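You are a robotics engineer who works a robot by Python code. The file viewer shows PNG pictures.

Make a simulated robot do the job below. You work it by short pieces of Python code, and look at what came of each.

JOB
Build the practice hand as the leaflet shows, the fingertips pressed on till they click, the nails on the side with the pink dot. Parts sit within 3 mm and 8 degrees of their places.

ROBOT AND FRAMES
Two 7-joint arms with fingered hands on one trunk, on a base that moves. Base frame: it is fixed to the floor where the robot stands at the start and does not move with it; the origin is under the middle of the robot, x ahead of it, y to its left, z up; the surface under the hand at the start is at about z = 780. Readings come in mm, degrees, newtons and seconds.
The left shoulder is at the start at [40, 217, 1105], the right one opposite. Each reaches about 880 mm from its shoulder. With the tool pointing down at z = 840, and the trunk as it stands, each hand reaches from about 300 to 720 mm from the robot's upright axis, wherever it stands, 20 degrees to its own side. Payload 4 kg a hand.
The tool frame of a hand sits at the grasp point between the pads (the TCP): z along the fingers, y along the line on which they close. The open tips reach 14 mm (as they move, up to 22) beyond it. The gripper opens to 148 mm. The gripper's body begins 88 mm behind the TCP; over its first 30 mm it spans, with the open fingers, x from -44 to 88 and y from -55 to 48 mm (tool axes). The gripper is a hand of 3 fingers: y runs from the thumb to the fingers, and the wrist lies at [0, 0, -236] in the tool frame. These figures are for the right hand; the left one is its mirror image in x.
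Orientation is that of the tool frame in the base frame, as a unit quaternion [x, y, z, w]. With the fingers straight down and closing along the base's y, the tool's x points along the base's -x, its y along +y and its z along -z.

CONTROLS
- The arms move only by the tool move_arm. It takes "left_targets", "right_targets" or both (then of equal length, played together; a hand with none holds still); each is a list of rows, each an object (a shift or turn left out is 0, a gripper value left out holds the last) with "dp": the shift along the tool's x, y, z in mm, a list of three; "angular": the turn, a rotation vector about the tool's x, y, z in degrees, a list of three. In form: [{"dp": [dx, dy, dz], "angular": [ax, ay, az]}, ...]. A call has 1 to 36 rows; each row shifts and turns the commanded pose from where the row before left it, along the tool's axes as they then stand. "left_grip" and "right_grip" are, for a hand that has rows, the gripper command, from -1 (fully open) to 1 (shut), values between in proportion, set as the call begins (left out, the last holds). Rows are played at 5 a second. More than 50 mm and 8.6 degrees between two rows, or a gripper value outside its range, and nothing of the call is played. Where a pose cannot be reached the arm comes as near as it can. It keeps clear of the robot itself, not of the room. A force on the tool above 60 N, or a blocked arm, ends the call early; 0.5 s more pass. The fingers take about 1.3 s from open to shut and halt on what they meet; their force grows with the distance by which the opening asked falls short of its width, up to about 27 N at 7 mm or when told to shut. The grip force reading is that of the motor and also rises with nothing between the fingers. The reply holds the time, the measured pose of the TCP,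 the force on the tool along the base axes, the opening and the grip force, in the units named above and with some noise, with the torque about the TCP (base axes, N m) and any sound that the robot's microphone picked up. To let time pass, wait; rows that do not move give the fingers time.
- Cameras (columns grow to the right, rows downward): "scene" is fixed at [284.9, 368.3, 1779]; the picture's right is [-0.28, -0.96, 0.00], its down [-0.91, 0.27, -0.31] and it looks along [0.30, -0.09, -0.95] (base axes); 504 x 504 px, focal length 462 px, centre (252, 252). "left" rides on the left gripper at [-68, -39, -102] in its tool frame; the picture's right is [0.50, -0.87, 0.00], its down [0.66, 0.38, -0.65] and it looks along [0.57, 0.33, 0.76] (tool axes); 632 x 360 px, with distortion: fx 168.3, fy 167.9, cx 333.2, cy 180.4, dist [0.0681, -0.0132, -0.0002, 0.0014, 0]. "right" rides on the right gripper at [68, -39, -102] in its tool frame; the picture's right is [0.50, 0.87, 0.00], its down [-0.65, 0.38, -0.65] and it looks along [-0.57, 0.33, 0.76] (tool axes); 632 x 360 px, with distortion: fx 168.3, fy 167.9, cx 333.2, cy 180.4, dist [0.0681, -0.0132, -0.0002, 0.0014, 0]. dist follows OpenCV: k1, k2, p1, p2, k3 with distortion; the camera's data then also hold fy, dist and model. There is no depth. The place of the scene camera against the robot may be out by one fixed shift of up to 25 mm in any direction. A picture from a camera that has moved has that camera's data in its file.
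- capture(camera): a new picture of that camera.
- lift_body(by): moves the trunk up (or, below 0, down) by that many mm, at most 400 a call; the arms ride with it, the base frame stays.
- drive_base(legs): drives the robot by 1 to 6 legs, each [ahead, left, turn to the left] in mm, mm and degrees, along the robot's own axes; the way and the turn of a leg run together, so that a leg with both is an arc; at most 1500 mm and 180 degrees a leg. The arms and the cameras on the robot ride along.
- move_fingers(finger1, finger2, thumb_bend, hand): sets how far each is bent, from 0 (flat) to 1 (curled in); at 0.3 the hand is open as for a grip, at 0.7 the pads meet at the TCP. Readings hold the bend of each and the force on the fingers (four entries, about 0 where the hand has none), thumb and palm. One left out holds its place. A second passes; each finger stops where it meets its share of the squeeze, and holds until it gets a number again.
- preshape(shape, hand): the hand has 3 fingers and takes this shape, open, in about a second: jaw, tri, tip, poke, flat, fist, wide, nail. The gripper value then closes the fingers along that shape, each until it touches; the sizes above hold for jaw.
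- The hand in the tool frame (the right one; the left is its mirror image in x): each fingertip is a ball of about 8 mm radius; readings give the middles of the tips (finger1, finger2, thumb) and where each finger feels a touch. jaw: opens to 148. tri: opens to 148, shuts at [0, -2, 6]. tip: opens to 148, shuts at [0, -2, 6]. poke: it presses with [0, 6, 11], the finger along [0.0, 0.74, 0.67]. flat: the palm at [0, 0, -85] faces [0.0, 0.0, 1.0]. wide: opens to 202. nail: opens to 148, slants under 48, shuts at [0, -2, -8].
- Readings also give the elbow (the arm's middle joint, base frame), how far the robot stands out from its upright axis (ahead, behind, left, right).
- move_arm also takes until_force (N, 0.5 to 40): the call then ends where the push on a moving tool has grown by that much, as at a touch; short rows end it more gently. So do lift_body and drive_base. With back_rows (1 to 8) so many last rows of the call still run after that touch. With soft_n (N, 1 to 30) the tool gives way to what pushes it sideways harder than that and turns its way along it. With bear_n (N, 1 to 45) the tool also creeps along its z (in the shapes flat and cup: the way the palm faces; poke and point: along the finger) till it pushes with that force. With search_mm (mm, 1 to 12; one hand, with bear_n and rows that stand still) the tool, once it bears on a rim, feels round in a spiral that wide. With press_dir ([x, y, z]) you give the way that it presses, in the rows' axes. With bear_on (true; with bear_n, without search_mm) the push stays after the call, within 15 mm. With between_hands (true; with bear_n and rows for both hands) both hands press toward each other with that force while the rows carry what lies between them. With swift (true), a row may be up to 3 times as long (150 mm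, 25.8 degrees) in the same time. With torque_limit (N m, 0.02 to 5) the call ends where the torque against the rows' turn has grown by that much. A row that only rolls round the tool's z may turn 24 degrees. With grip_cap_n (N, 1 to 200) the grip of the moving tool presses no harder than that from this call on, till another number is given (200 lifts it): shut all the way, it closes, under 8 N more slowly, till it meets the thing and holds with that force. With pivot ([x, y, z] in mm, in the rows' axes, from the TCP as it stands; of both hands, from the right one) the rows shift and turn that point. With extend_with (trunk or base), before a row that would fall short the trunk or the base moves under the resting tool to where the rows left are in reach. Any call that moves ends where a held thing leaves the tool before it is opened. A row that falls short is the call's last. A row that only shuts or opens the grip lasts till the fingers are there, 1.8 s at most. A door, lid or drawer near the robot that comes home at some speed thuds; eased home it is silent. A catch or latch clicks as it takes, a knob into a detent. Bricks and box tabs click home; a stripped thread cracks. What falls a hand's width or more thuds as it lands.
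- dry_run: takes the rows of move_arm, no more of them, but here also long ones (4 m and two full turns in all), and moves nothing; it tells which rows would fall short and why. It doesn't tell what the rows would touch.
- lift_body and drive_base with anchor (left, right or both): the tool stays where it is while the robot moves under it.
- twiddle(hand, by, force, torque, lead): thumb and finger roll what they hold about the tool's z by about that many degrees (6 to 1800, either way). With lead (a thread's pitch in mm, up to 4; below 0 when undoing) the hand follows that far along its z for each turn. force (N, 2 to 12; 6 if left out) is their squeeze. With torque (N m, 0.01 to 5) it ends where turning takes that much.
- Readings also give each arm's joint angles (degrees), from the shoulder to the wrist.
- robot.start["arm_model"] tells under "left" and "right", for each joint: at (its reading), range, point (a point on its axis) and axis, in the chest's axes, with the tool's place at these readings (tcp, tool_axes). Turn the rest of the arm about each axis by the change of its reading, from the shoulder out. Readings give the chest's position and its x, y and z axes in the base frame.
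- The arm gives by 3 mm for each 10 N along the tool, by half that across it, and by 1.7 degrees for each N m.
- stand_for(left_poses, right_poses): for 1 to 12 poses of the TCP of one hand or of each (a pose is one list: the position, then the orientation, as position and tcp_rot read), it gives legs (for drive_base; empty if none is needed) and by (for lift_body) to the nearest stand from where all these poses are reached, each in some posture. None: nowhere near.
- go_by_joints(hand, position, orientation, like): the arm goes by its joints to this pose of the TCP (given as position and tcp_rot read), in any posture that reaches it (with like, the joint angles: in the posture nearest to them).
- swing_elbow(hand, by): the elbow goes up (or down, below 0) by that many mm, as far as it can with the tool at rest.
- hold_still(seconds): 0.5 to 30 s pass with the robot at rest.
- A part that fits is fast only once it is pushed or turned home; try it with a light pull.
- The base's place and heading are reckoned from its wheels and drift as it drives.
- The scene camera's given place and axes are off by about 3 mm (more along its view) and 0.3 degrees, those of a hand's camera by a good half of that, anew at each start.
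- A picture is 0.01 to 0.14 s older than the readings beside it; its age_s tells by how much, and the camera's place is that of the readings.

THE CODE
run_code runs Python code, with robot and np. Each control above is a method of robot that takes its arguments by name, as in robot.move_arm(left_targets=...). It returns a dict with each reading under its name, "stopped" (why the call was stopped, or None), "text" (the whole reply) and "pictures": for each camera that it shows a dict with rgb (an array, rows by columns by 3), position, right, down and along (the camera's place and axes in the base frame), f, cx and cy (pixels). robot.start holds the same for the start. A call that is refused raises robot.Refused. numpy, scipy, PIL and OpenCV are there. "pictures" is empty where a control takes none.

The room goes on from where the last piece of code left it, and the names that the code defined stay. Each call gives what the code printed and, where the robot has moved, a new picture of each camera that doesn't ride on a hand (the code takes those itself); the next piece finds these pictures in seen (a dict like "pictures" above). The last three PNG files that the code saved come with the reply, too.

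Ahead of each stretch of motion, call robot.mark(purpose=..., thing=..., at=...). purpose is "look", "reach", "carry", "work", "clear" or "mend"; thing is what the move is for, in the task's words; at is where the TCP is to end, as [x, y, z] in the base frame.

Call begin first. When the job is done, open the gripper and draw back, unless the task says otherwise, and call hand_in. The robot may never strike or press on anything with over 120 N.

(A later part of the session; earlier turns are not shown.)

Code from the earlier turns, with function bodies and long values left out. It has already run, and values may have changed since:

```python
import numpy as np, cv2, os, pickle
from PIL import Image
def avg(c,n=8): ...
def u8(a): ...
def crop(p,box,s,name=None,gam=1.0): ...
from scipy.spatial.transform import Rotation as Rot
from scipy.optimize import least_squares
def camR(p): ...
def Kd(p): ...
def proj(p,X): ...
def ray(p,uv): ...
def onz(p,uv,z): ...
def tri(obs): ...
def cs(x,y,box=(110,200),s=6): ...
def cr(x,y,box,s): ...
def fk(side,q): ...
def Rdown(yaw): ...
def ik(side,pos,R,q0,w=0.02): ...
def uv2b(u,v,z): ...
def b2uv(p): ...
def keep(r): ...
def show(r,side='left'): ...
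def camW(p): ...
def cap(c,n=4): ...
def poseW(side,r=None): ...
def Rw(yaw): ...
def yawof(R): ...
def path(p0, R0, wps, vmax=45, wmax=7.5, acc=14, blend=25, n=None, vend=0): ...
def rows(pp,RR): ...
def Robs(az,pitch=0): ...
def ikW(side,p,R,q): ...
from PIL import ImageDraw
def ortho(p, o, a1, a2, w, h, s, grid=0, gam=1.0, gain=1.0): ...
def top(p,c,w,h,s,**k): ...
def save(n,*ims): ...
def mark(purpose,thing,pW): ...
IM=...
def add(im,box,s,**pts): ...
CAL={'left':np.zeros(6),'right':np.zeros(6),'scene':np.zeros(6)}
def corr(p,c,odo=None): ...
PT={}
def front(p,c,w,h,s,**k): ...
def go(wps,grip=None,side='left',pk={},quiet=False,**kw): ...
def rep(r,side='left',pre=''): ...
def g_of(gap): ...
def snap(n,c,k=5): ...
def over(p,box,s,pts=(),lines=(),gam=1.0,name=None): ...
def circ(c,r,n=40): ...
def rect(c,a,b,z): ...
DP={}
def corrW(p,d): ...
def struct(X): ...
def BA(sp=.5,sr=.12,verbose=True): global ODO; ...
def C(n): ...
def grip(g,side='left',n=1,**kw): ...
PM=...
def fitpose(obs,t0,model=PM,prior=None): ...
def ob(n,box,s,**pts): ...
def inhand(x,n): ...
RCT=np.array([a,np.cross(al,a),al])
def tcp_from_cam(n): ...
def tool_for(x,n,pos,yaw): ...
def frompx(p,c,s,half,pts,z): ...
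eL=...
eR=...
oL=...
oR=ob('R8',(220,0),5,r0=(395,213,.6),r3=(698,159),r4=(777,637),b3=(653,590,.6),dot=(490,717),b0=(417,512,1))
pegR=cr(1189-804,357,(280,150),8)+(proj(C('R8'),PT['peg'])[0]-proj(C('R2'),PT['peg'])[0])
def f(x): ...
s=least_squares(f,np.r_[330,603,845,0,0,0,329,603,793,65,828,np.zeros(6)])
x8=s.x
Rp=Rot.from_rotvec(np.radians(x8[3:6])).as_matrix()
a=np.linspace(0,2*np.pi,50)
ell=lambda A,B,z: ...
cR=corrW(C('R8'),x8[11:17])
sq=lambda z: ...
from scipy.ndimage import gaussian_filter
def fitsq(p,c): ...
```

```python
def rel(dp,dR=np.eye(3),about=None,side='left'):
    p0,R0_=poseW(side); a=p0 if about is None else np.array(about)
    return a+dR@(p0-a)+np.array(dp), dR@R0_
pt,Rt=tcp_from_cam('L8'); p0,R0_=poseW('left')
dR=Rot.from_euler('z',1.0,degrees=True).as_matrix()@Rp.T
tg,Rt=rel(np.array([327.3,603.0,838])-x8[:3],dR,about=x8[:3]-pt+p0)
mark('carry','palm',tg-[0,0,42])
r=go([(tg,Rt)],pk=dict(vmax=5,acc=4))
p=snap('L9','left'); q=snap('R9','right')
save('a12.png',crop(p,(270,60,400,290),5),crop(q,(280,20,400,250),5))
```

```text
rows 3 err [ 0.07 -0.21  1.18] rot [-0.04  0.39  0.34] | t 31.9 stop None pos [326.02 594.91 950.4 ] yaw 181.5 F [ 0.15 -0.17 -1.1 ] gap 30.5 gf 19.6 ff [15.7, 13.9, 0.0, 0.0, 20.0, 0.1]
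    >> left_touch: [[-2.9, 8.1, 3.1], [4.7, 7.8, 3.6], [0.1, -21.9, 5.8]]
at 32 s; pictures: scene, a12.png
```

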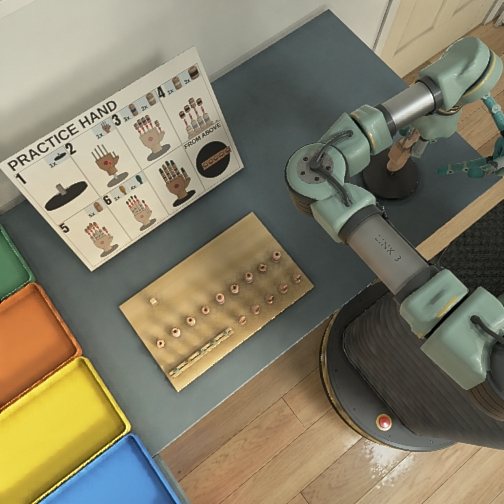

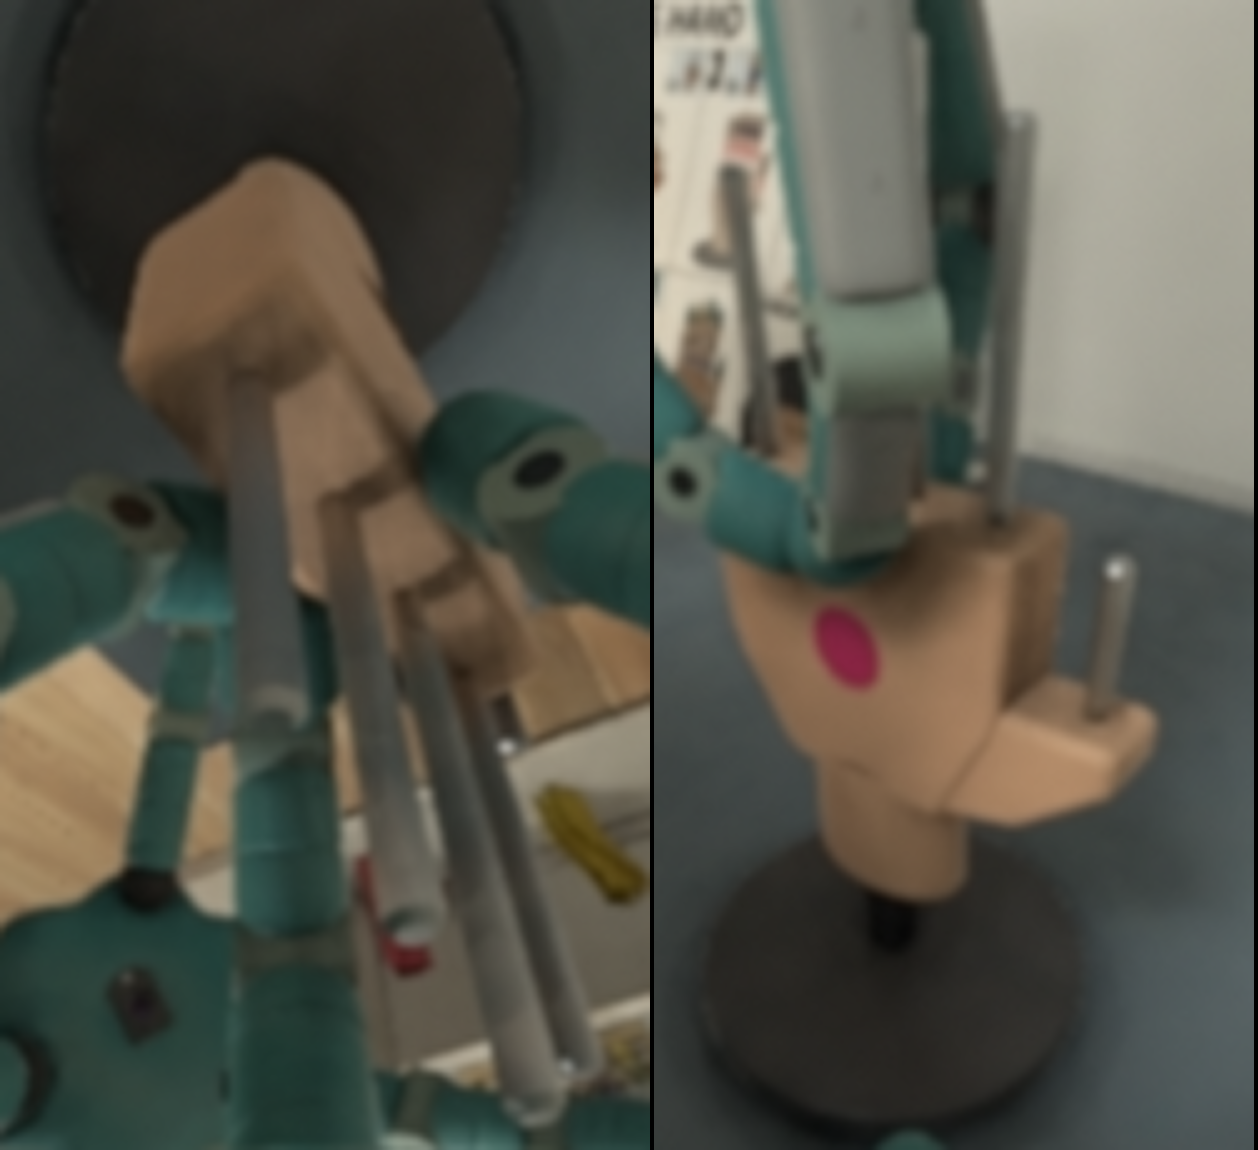

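```python
tg,Rt=rel([0.4,0,-47])
r=go([(tg,Rt)],pk=dict(vmax=3.5,acc=3),until_force=4); print(r['left_moment'])
q=snap('R10','right'); crop(q,(260,20,420,260),5,'a13.png');
```

```text
rows 15 err [ 2.57 -0.63  6.1 ] rot [-0. -0. -0.] | t 35.3 stop stopped in row 15 (left hand): the force on the tool changed by as much as was asked; the commanded pose now lies on the row's line, as far along as the tool got pos [328.99 594.27 909.5 ] yaw 181.5 F [-0.47  0.72 -0.4 ] gap 30.2 gf 20.3 ff [16.4, 15.0, 0.1, 0.0, 20.6, 0.0]
    >> left_touch: [[-3.5, 8.3, 2.4], [3.8, 8.1, 2.7], [0.2, -21.0, 5.8]]
    >> stopped in row 15 (left hand): the force on the tool changed by as much as was asked; the commanded pose now lies on the row's line, as far along as the tool got
[0.03, 0.0, -0.02]
at 35 s; pictures: scene, a13.png
```

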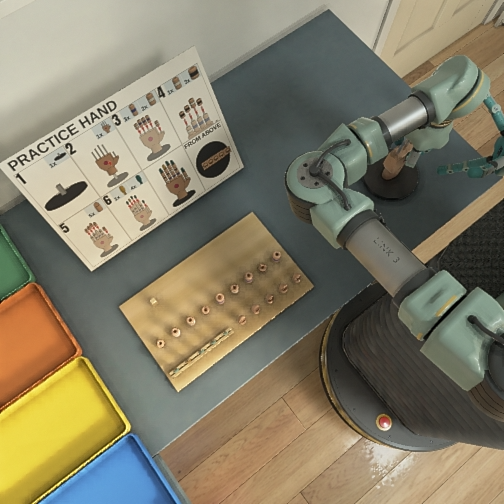

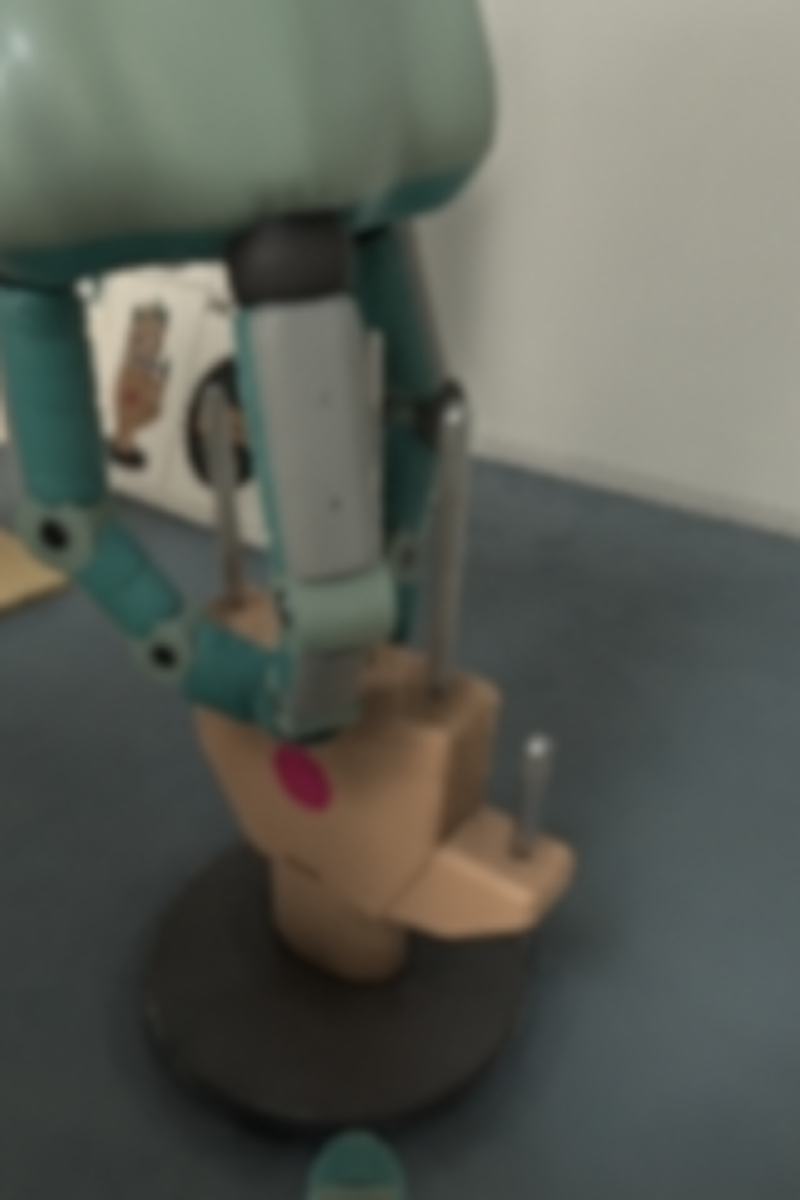

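```python
mark('work','palm',poseW('left')[0])
r=keep(robot.move_arm(left_targets=[{'dp':[0,0,0]}]*3,bear_n=7,press_dir=(poseW('left')[1].T@[0,0,-1.]).tolist())); rep(r)
mark('clear','palm',[328,596,1010])
r=grip(g_of(80))
r=go([([328,596,1005],Rw(180))],pk=dict(vmax=30,acc=10))
p=snap('L11','left'); q=snap('R11','right')
save('a14.png',crop(p,(270,30,420,230),6),crop(q,(260,50,410,250),6))
```

```text
| t 36.1 stop None pos [328.68 594.29 909.  ] yaw 181.6 F [-1.65 -0.1   7.4 ] gap 30.4 gf 19.6 ff [17.2, 0.0, 0.0, 0.0, 21.5, 0.1]
    >> left_mean force: [0.73, 1.38, 3.64]
    >> left_touch: [[-3.2, 8.2, 3.2], -, [-0.5, -20.3, 5.7]]
    >> right_mean force: [0.03, 0.05, -0.04]
grip | t 38.4 stop None pos [329.16 594.42 909.7 ] yaw 181.5 F [-0.54 -0.54  0.4 ] gap 78.8 gf 0.0 ff [0.0, 0.0, 0.0, 0.0, 0.0, 0.1]
    >> left_mean force: [0.23, 0.29, -0.16]
    >> right_mean force: [-0.19, -0.03, -0.35]
   tips [[-41.6, 23.7, 6.0], [41.0, 23.3, 6.0], [-0.1, -47.8, 6.4]]
rows 7 err [ 0.03 -1.45 -2.3 ] rot [-0.35 -0.1  -0.15] | t 40.2 stop None pos [ 328.03  594.55 1002.7 ] yaw 179.8 F [0.05 0.41 0.2 ] gap 79.3 gf 0.0 ff [0.0, 0.0, 0.0, 0.0, 0.0, 0.0]
at 40 s; pictures: scene, a14.png
```

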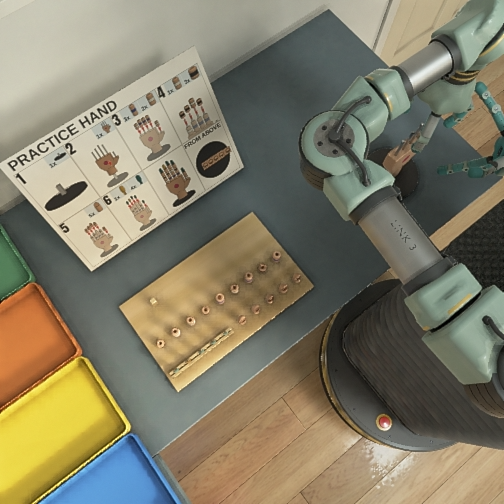

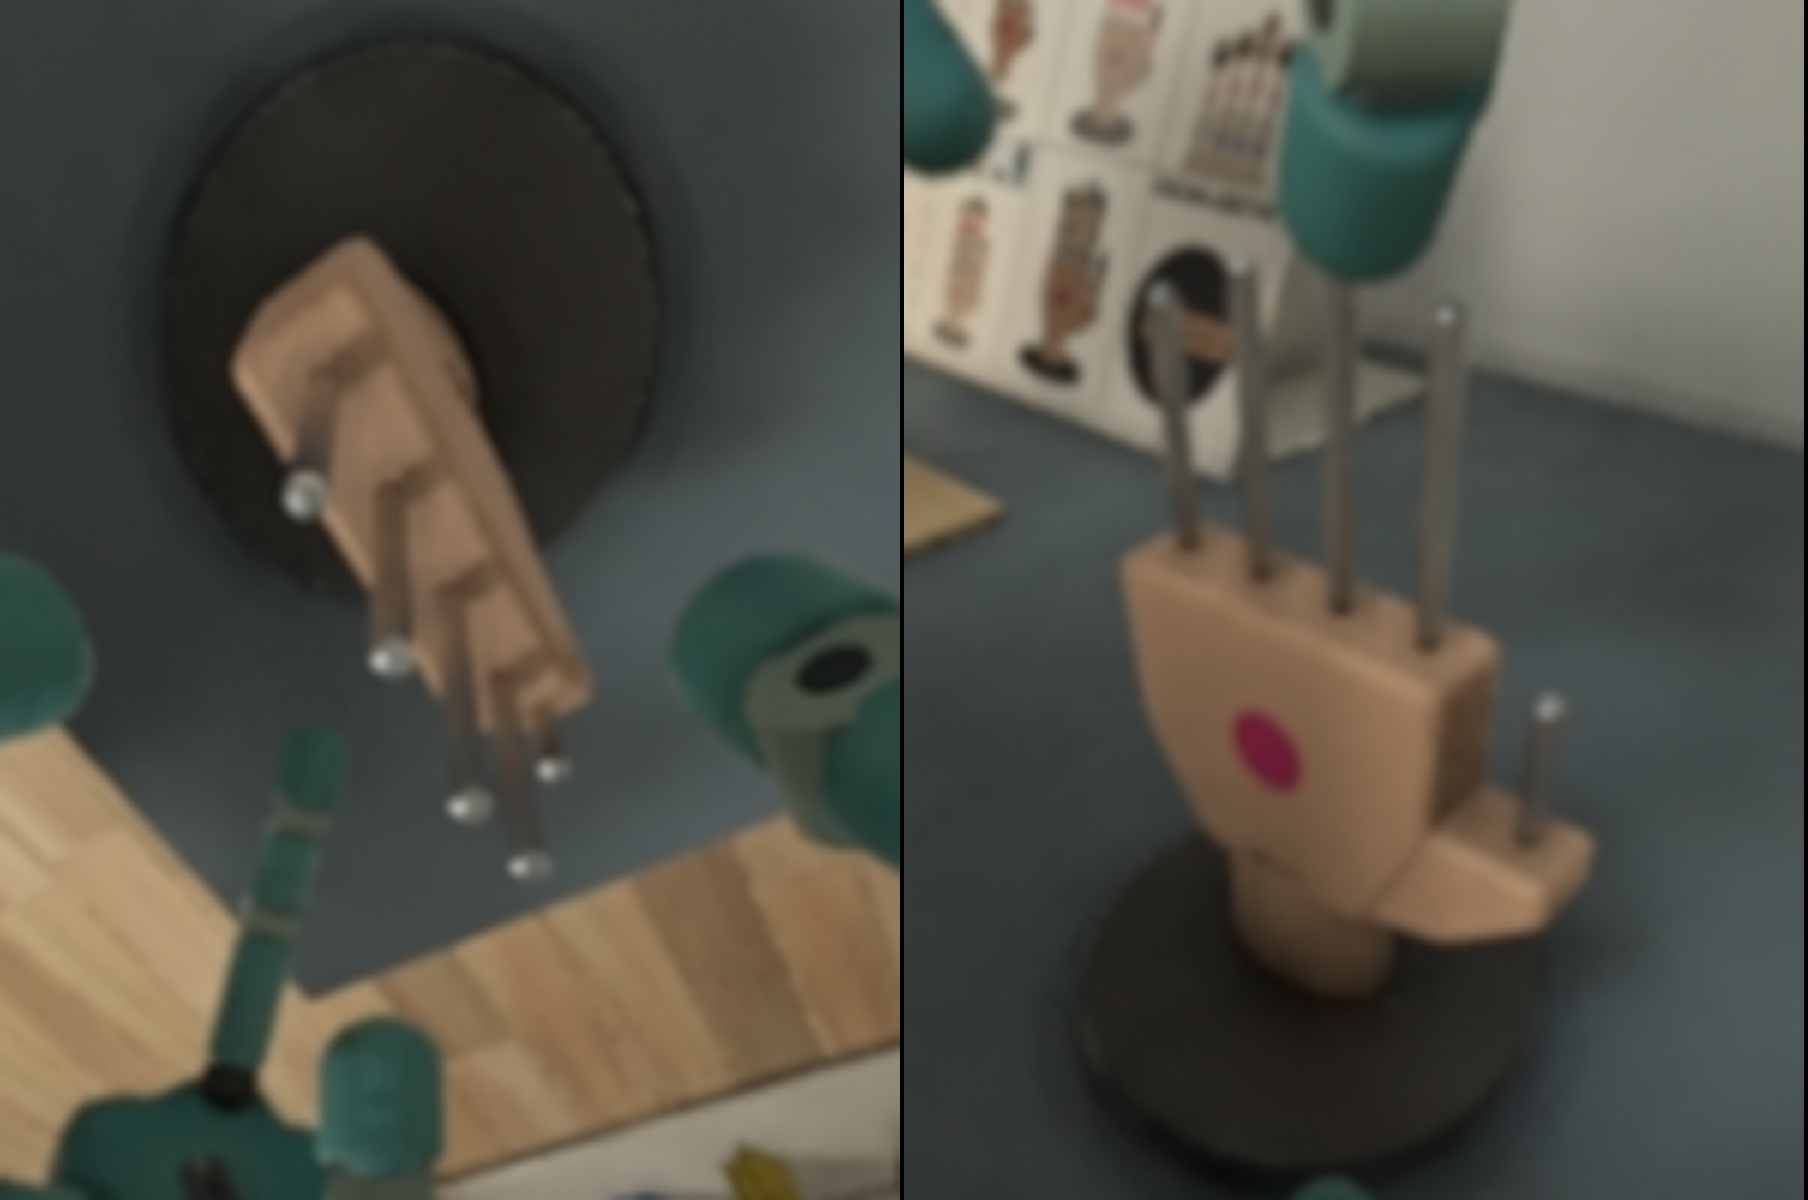

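```python
oL=ob('L11',(270,30),6,r0=(305,496),r1=(393,659),r2=(470,804),r3=(529,865),r4=(553,768),b0=(337,375,1),b1=(396,494,.8),b2=(450,597,.8),b3=(501,679,.8))
oR=ob('R11',(260,50),6,r0=(1164-904,297,.6),r1=(1241-904,266,.6),r3=(1448-904,315),r4=(1550-904,707),b0=(1188-904,543,.6),b1=(1262-904,572,.6),b2=(1341-904,605,.6),b3=(1428-904,642,.6),dot=(1268-904,750))
def f(x):
    Rp=Rot.from_rotvec(np.radians(x[3:6])).as_matrix(); cL=C('L11'); cR=corrW(C('R11'),x[6:12]); r=[]
    for cam,o in((cL,oL),(cR,oR)):
        r+=[(proj(cam,Rp@np.array(PM[k])+x[:3])[0]-uv)/s for _,k,uv,s in o]
    r.append(x[6:12]/np.array([2,2,2,.4,.4,.4]))
    return np.concatenate(r)
s=least_squares(f,np.r_[328,603,796,0,0,0,np.zeros(6)]); x11=s.x
print(s.x,np.sqrt(np.diag(np.linalg.inv(s.jac.T@s.jac))),s.fun.round(1),sep='\n')
Rp=Rot.from_rotvec(np.radians(x11[3:6])).as_matrix()
ROD=np.array([Rp@np.array(PM['r%d'%i])+x11[:3] for i in range(5)]); print(ROD)
print(tcp_from_cam('L11')[0],poseW('left')[0])
cS=corrW(corr(IM['S8'][1],CAL['scene']),DP['S'])
save('a15.png',top(cS,(-170,580,812),190,70,4,grid=10))
for i in range(1,10): print(i,PT['s%d'%i])
```

```text
[329.33 604.55 795.58   0.55   0.06   1.07   0.24  -1.05   1.94   0.15   0.02  -0.14]
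[0.92 0.95 0.82 0.32 0.26 0.29 1.   1.08 1.15 0.31 0.28 0.3 ]
[ 1.1  0.1 -0.4 -0.5 -0.4  0.3 -0.   0.2  0.8 -0.7 -1.6  1.1 -0.6  0.3  0.1 -0.7 -0.1  0.1 -0.8 -0.4  0.2 -0.4  0.  -0.9 -0.8  0.6  0.9  0.6  0.2  0.9  0.
  0.9 -0.2  0.5  0.7 -0.9  0.1 -0.5  1.   0.4  0.1 -0.4]
[[296.42 602.31 964.9 ]
 [318.48 602.63 973.78]
 [340.58 602.96 982.66]
 [362.62 603.46 973.74]
 [390.44 604.61 908.92]]
[ 328.17  595.22 1002.17] [ 328.03  594.55 1002.7 ]
1 [-318.73  606.71  807.57]
2 [-281.38  606.02  816.59]
3 [-243.34  605.83  816.57]
4 [-205.92  605.4   807.58]
5 [-167.75  605.31  825.65]
6 [-129.86  604.82  816.56]
7 [-91.62 604.54 825.58]
8 [-53.72 604.09 807.57]
9 [-15.77 603.87 825.61]
at 40 s; pictures: a15.png
```

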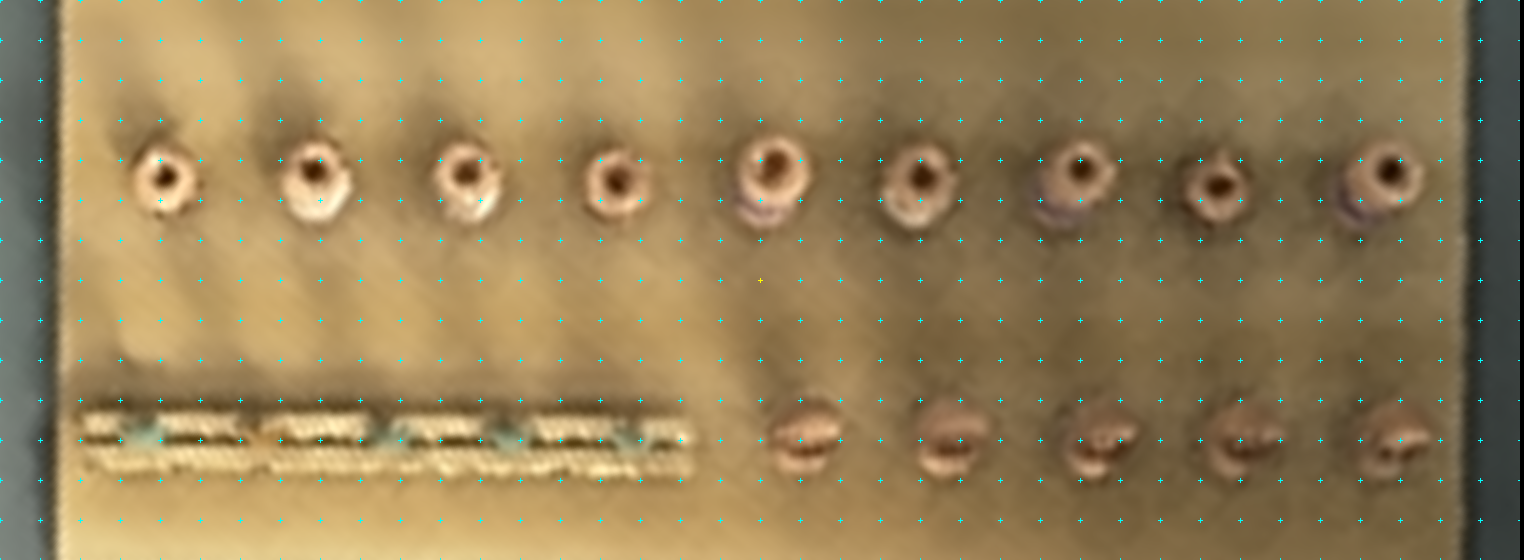

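```python
SEG={i:PT['s%d'%i].copy() for i in range(1,10)}
tg=SEG[9]+[0,0,-1]
mark('reach','blue segment',tg)
r=keep(robot.preshape(shape='tri',hand='left')); print(r['left_fingertips'],r['left_finger_gap'])
p0,R0_=poseW('left')
r=go([(np.array([200,600,1020.]),None,80),(tg+[0,0,110],Rw(240),80),(tg+[0,0,28],None)],grip=g_of(44),pk=dict(vmax=45,acc=12),still=1); print(r['left_fingertips'],r['left_joint angles'])
p=snap('L12','left'); over(p,(200,60,470,290),5,list(SEG.values()),name='a16.png');
```

```text
[[-71.0, 40.2, 6.3], [70.1, 40.7, 7.0], [0.3, -80.6, 5.2]] 140.9
rows 15 err [-0.67  0.51 -0.81] rot [ 0.16 -0.2   0.24] | t 44.8 stop None pos [-16.44 604.38 851.8 ] yaw 240.2 F [ 1.3  -0.51 -0.5 ] gap 44.0 gf 0.0 ff [0.0, 0.0, 0.0, 0.0, 0.0, 0.1]
[[-25.8, 15.2, 5.9], [25.5, 14.4, 5.7], [0.2, -29.8, 6.5]] [62.4, 53.3, -71.6, 118.0, -144.2, 114.4, 84.1]
at 45 s; pictures: scene, a16.png
```

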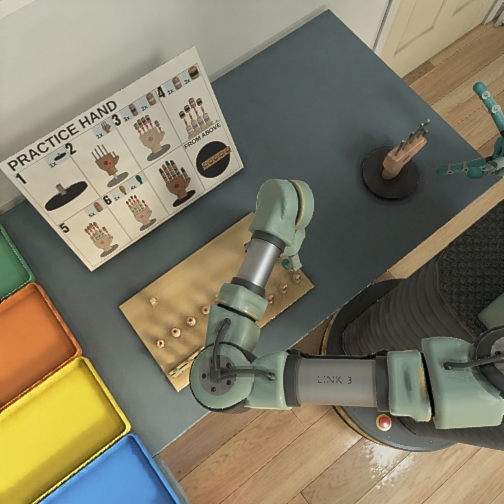

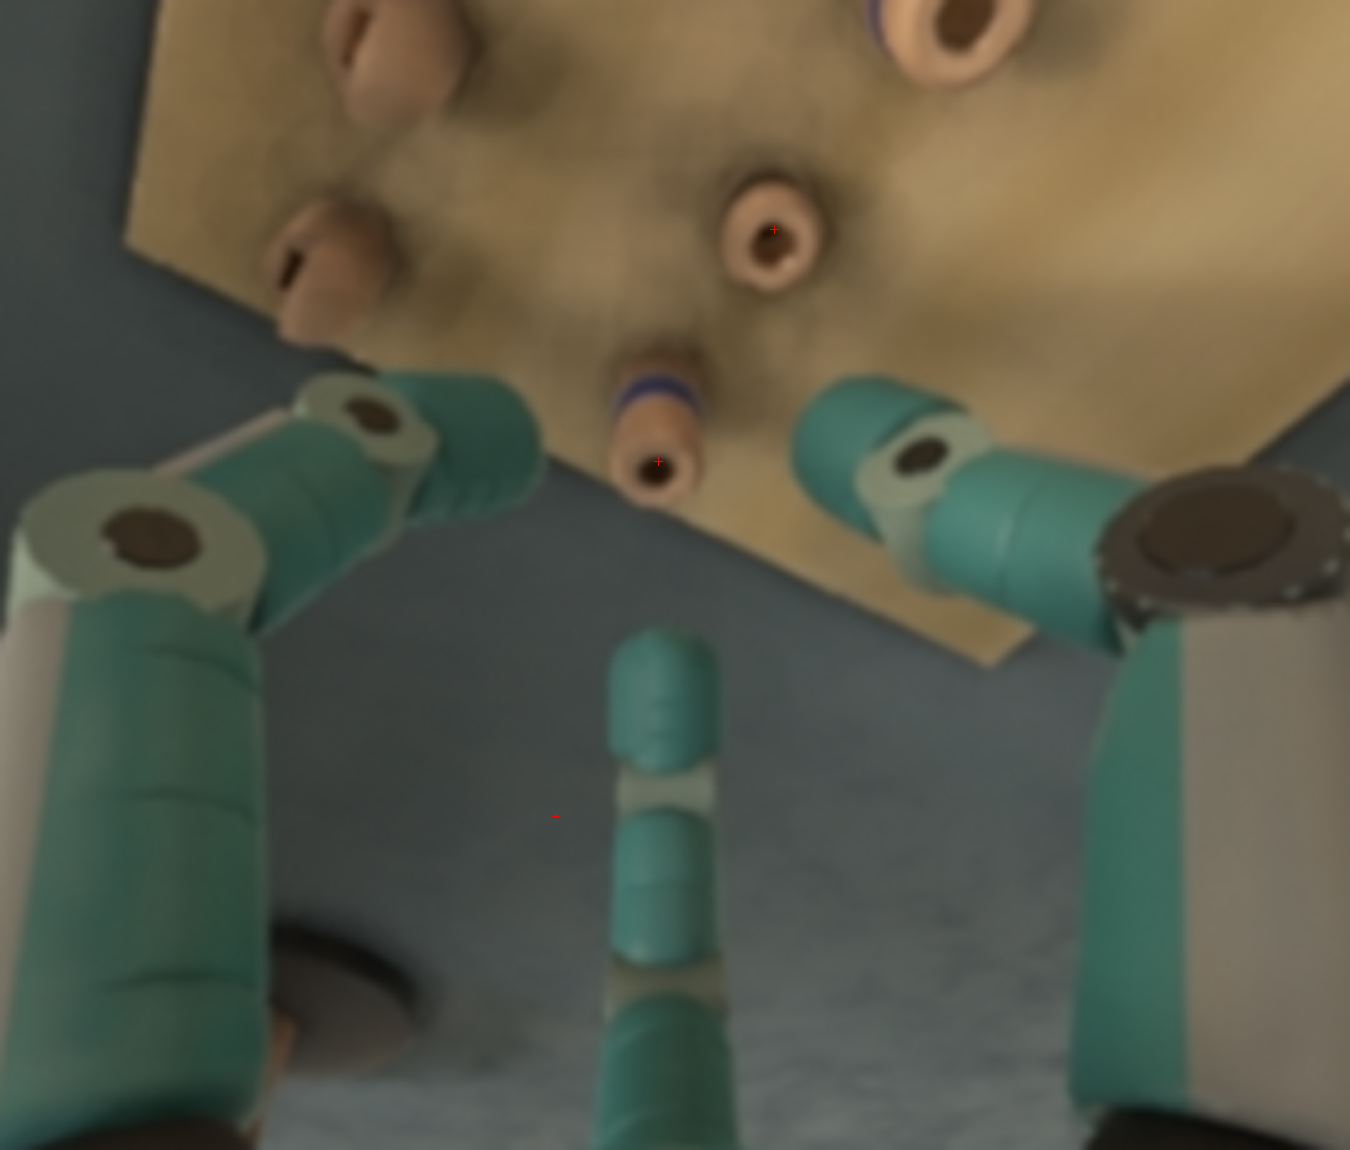

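```python
add('L12',(200,60),5,s9=(655,470),s8=(771,243),s7=(964,18,.6),NR=(125,243,.8),FR=(990,668,.8))
save('a17.png',crop(C('L12'),(150,0,520,200),4))
BA(.5,.12)
print({k:PT[k] for k in ['FL','s1','s2','s5','s7','s8','s9','b1']})
print(tcp_from_cam('L12')[0],poseW('left')[0])
```

```text
{'left': array([ 0.89, -2.42, -1.15,  0.29, -0.01, -0.06]), 'right': array([ 0.97,  0.59,  0.11,  0.09, -0.24, -0.15]), 'scene': array([-4.83,  5.5 , 11.59,  0.19, -0.18, -0.23])} [-0.56 -0.87  0.04] cost 34.49324432206779 306
{'L0': array([ 0.08, -0.01, -0.08, -0.  , -0.02, -0.04]), 'L1': array([ 0.01,  0.15,  0.48, -0.01,  0.05, -0.12]), 'L2': array([ 0.42, -0.02,  0.2 , -0.04, -0.07,  0.08]), 'L3': array([-0.14, -0.1 , -0.66,  0.04, -0.01,  0.06]), 'R0': array([-0.09,  0.01,  0.03,  0.01,  0.02,  0.05]), 'R1': array([ 0.01,  0.07,  0.01,  0.02,  0.01, -0.04]), 'R2': array([ 0.02,  0.04,  0.03,  0.02,  0.01, -0.02]), 'S': array([-0.01,  0.  , -0.01, -0.01,  0.  , -0.01]), 'L12': array([-0.31, -0.14,  0.01, -0.03,  0.04,  0.02])}
big [('L1', 'b1', array([ 0.15, -1.07]))]
{'FL': array([-346.17,  729.64,  787.64]), 's1': array([-318.98,  607.45,  806.21]), 's2': array([-281.52,  606.75,  815.28]), 's5': array([-167.45,  606.12,  824.24]), 's7': array([-90.69, 605.45, 824.17]), 's8': array([-53.15, 604.88, 806.21]), 's9': array([-15.02, 604.52, 824.18]), 'b1': array([-292.89,  689.81,  904.03])}
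[-15.47 605.73 851.71] [-16.44 604.38 851.8 ]
at 45 s; pictures: a17.png
```

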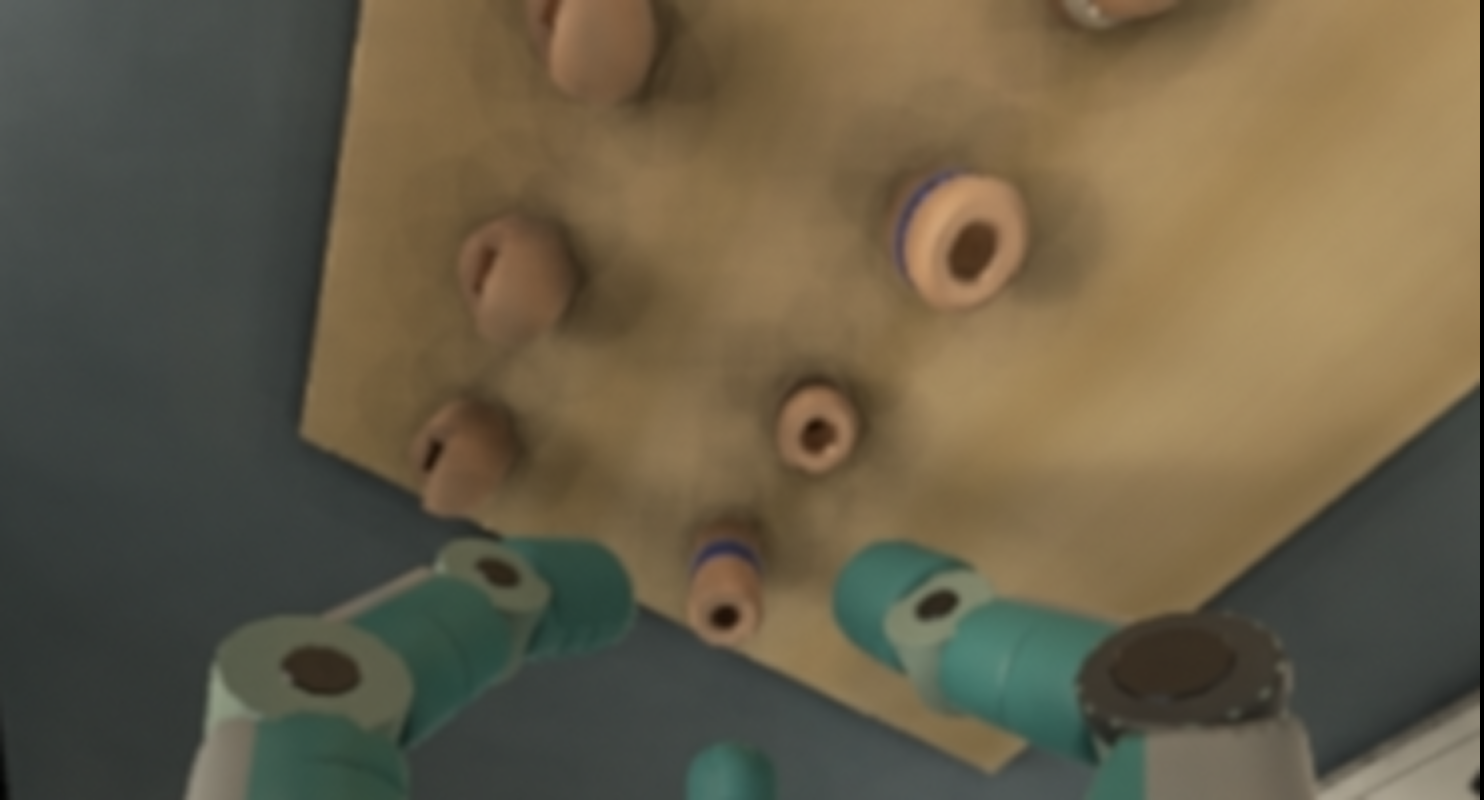

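```python
SEG={i:PT['s%d'%i].copy() for i in range(1,10)}
OFF=np.array([-67.9,-39.2,-102.3])
def camT():
    return corr(dict(IM['L12'][1],position=OFF,right=RCT[0],down=RCT[1],along=RCT[2]),CAL['left'])
tg,Rt=rel([0.8,-1.1,-28.5],Rw(240)@poseW('left')[1].T)
r=go([(tg,Rt)],grip=g_of(32),pk=dict(vmax=15,acc=8))
p=snap('L13','left')
r=grip(1,grip_cap_n=10)
q=snap('L14','left')
def tipcircles(n,tips,rad=8):
    pt,Rt=tcp_from_cam(n); c=C(n); out=[]
    for t in tips:
        P=pt+Rt@np.array(t); d=P-c['position']; d/=np.linalg.norm(d); e1=np.cross(d,[0,0,1]); e1/=np.linalg.norm(e1); e2=np.cross(d,e1); a=np.linspace(0,2*np.pi,40)
        out.append(P+rad*(np.outer(np.cos(a),e1)+np.outer(np.sin(a),e2)))
    return out
save('a18.png',over(p,(280,120,390,230),8,[SEG[9]]),over(q,(280,120,390,230),8,[SEG[9]],tipcircles('L14',r['left_fingertips'])))
```

```text
rows 4 err [ 1.22 -0.88 -0.6 ] rot [-0.26 -0.   -0.22] | t 46.1 stop None pos [-14.42 602.4  822.7 ] yaw 239.8 F [-0.57 -0.63 -0.3 ] gap 31.6 gf 0.1 ff [0.1, 0.1, 0.1, 0.1, 0.0, 0.1]
grip | t 47.5 stop None pos [-14.35 602.59 822.7 ] yaw 239.8 F [ 0.16  0.69 -0.2 ] gap 11.2 gf 9.9 ff [5.8, 7.4, 0.1, 0.0, 7.2, 0.0]
    >> left_mean force: [-0.07, -0.15, 0.23]
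    >> left_touch: [[-5.5, 4.9, 5.1], [8.0, 4.5, 6.1], [0.8, -6.5, 5.6]]
    >> right_mean force: [0.0, -0.1, -0.02]
   tips [[-12.2, 6.3, 5.3], [13.5, 7.6, 5.7], [-0.3, -12.1, 5.1]]
at 48 s; pictures: scene, a18.png
```

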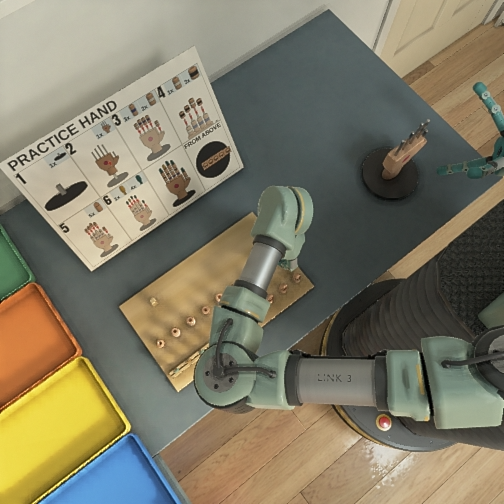

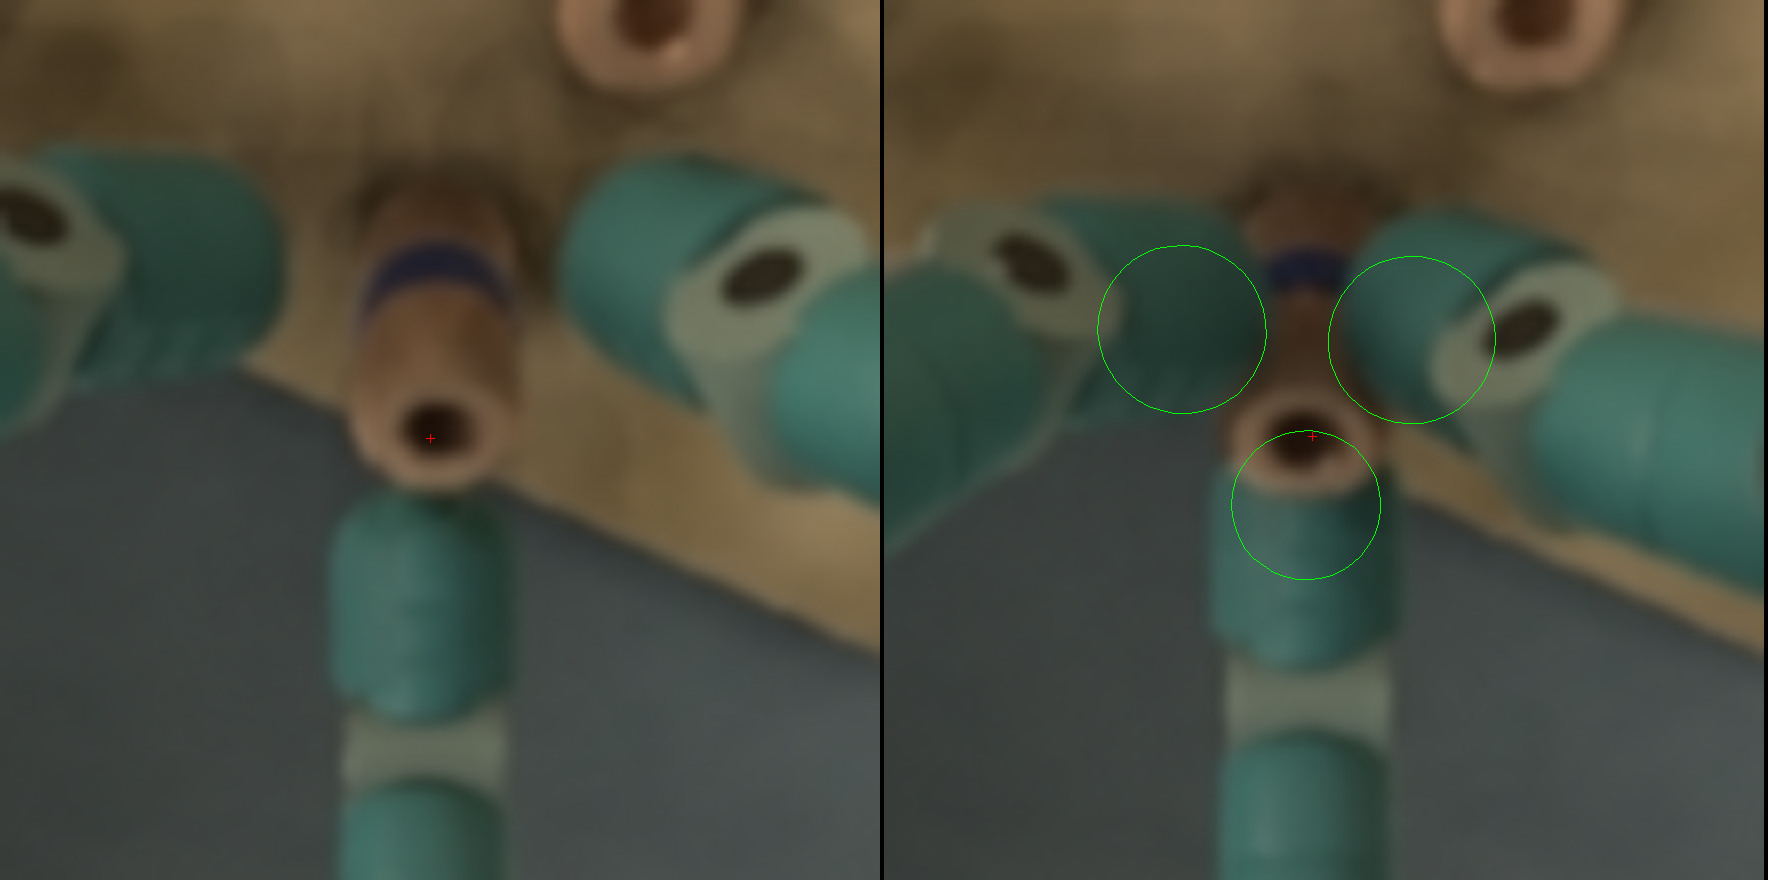

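```python
def f(x):
    Rp=Rot.from_rotvec(np.radians(x[3:6])).as_matrix(); cL=C('L11'); cR=corrW(C('R11'),x[6:12]); r=[]
    for cam,o in((cL,oL),(cR,oR)):
        r+=[(proj(cam,Rp@np.array(PM[k])+x[:3])[0]-uv)/s for _,k,uv,s in o]
    r.append(x[6:12]/np.array([2,2,2,.4,.4,.4])); r.append(x[3:5]/.3)
    return np.concatenate(r)
s=least_squares(f,x11); x11=s.x; print(x11,s.cost)
Rp=Rot.from_rotvec(np.radians(x11[3:6])).as_matrix()
ROD=np.array([Rp@np.array(PM['r%d'%i])+x11[:3] for i in range(5)]); print(ROD)
h=onz(camT(),cr(1303-884,437,(280,120),8),-1.5)[0]; print('hole in tool',h)
p0,R0_=poseW('left'); Rt=Rw(240)
tg=ROD[2]+[0,0,8+36]-Rt@h
mark('carry','blue segment',tg)
r=go([(p0+[0,0,110],R0_,70),(np.array([220,603,tg[2]+25]),None,120),(tg+[0,0,12],Rt,12),(tg,None)],pk=dict(vmax=45,acc=9),still=1); print(r['left_fingertips'])
p=snap('L15','left'); q=snap('R15','right')
save('a19.png',over(p,(280,100,390,210),8,ROD),over(corrW(q,x11[6:12]),(275,10,385,120),8,ROD))
```

```text
[328.8  604.79 795.21   0.23   0.03   1.16   0.06  -0.33   1.82   0.09   0.05  -0.17] 8.467550843929931
[[295.8  603.45 964.53]
 [317.86 603.86 973.42]
 [339.96 604.27 982.31]
 [362.   604.75 973.4 ]
 [389.85 605.58 908.58]]
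hole in tool [ 0.17  0.17 -1.5 ]
rows 18 err [ 1.24  2.98 -0.81] rot [-0.05  0.15  0.01] | t 52.2 stop None pos [ 340.96  607.19 1024.  ] yaw 240.0 F [-0.36 -1.47  0.1 ] gap 12.0 gf 10.3 ff [7.4, 10.8, 0.1, 0.1, 9.5, 0.0]
    >> left_touch: [[-6.4, 5.0, 5.3], [9.6, 5.2, 6.2], [1.4, -7.1, 5.9]]
[[-10.5, 6.8, 5.0], [13.0, 7.3, 5.9], [0.1, -11.5, 4.5]]
at 52 s; pictures: scene, a19.png
```

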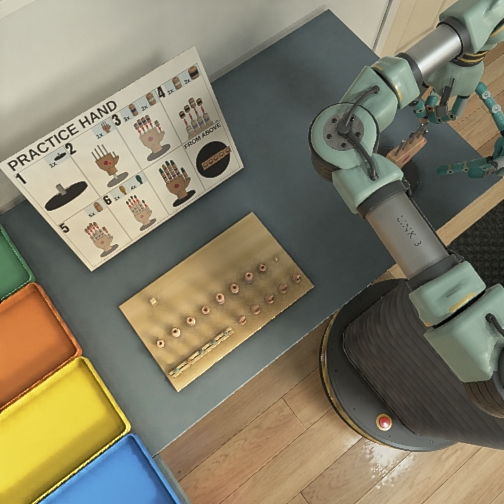

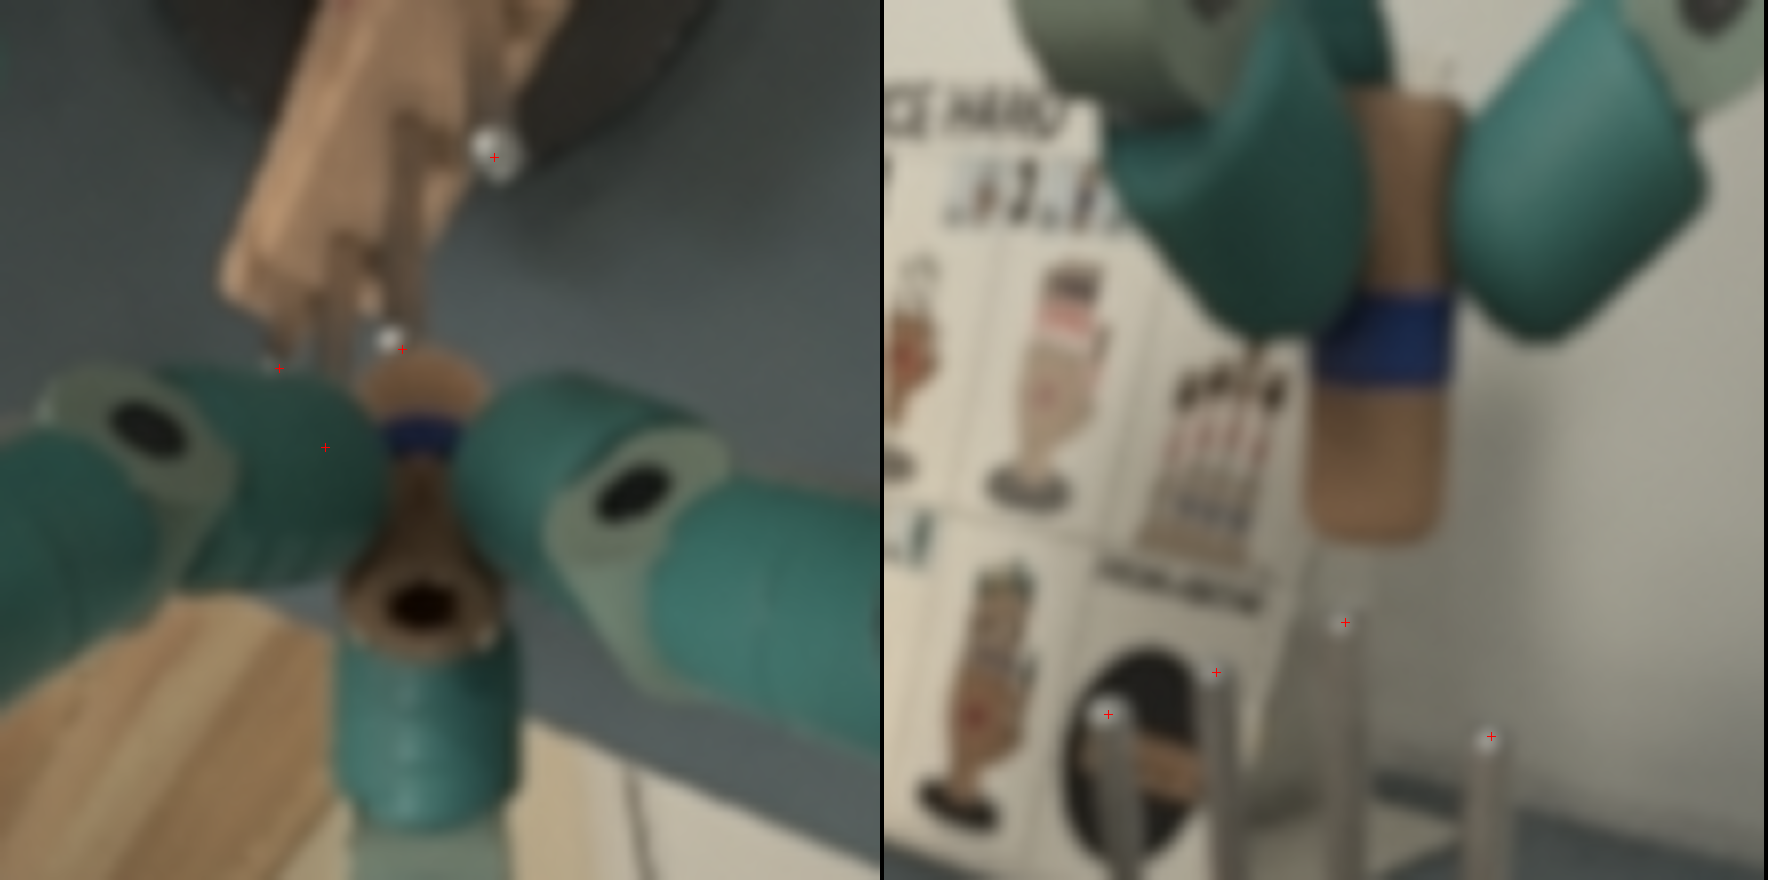

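```python
ROFF=x11[6:12].copy()
def CR(n): return corrW(C(n),ROFF) if IM[n][0]=='right' else C(n)
def lat(c,P):
    d=np.array(P)-c['position']; d[2]=0; d/=np.linalg.norm(d); return np.array([d[1],-d[0],0])
def side(c,P,w=30,z0=-25,z1=55,s=10,gam=1.,gain=1.):
    a=lat(c,P); h=(z1-z0)/2
    im=Image.fromarray(ortho(c,np.array(P)+[0,0,z0+h],a,(0,0,1),w,h,s,gam=gam,gain=gain)); d=ImageDraw.Draw(im)
    for z in range(int(np.ceil(z0/5))*5,z1+1,5):
        y=(z1-z)*s
        d.text((2,y-5),str(z),fill=(255,255,0))
        for x in range(-int(w/5)*5,w+1,5):
            X=(x+w)*s; col=(255,0,0) if x==0 else (0,255,255); d.line([X-1,y,X+1,y],fill=col); d.line([X,y-2,X,y+2],fill=col)
    return np.array(im)
def views(k,P,name,**kw):
    save(name,side(CR('L%d'%k),P,gam=.8,**kw),side(CR('R%d'%k),P,**kw))
    print('latL',lat(CR('L%d'%k),P),'latR',lat(CR('R%d'%k),P))
views(15,ROD[2],'a20.png')
```

```text
latL [ 0.47 -0.89  0.  ] latR [0.77 0.64 0.  ]
at 52 s; pictures: a20.png
```

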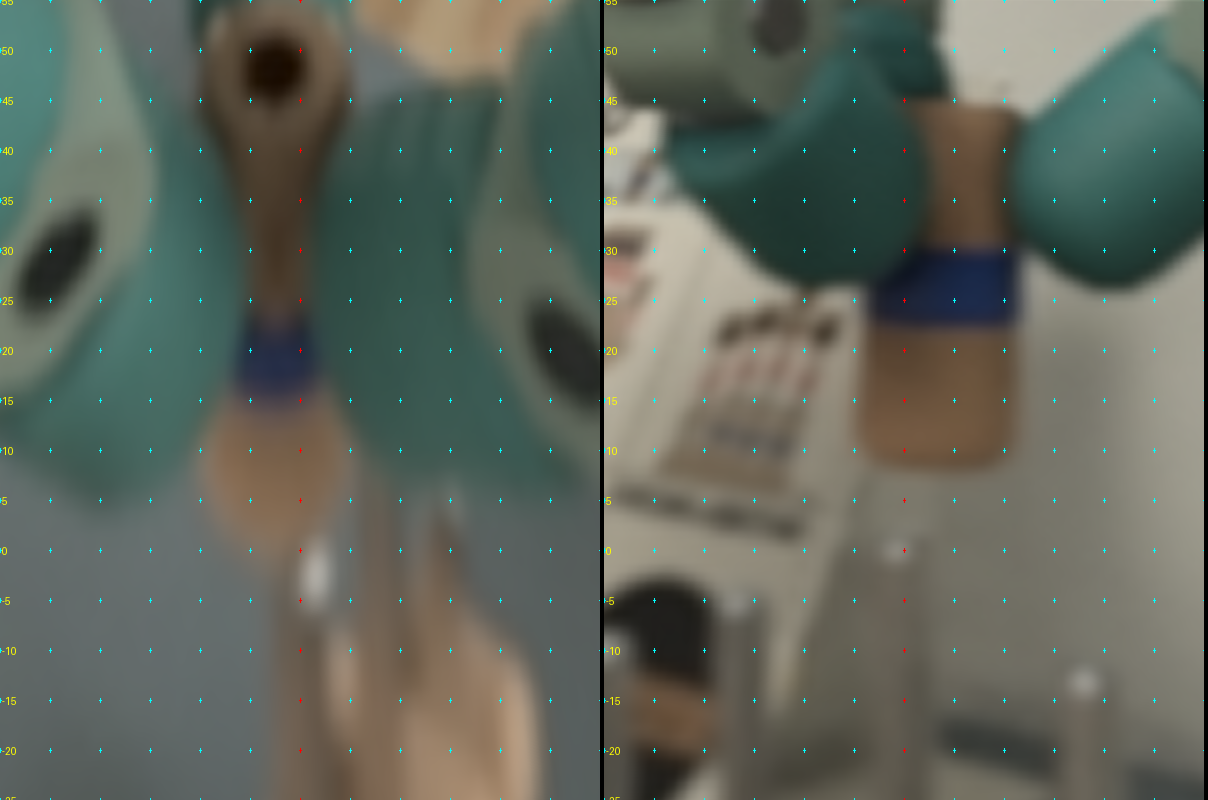

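```python
def solve2(k,P,dl,dr):
    A=np.array([lat(CR('L%d'%k),P)[:2],lat(CR('R%d'%k),P)[:2]]); return np.r_[np.linalg.solve(A,[dl,dr]),0]
def upright(t):
    # t: sideways lean of the top per mm of height
    v=np.array([t[0],t[1],1.]); v/=np.linalg.norm(v); return Rot.from_rotvec(np.cross(v,[0,0,1])).as_matrix()
K=[15]
def look(P,**kw):
    K[0]+=1; k=K[0]; snap('L%d'%k,'left'); snap('R%d'%k,'right'); views(k,P,'v%d.png'%k,**kw); return k
d=solve2(15,ROD[2],-2.7,3.3); t=solve2(15,ROD[2],0.1,1.0)/36
p0,_=poseW('left')
r=go([rel(-d+[0,0,-5.5],upright(t),about=p0-[0,0,35])],pk=dict(vmax=6,acc=5),still=1)
look(ROD[2])
```

```text
rows 4 err [-2.7  -2.82 -0.99] rot [0.21 0.12 0.  ] | t 53.5 stop None pos [ 336.09  600.29 1017.5 ] yaw 240.0 F [0.42 0.8  0.1 ] gap 10.9 gf 9.8 ff [6.9, 10.3, 0.1, 0.1, 8.8, 0.0]
    >> left_touch: [[-6.2, 5.4, 4.5], [8.6, 5.8, 5.9], [0.2, -7.5, 6.4]]
latL [ 0.49 -0.87  0.  ] latR [0.77 0.64 0.  ]
at 53 s; pictures: scene, v16.png
```

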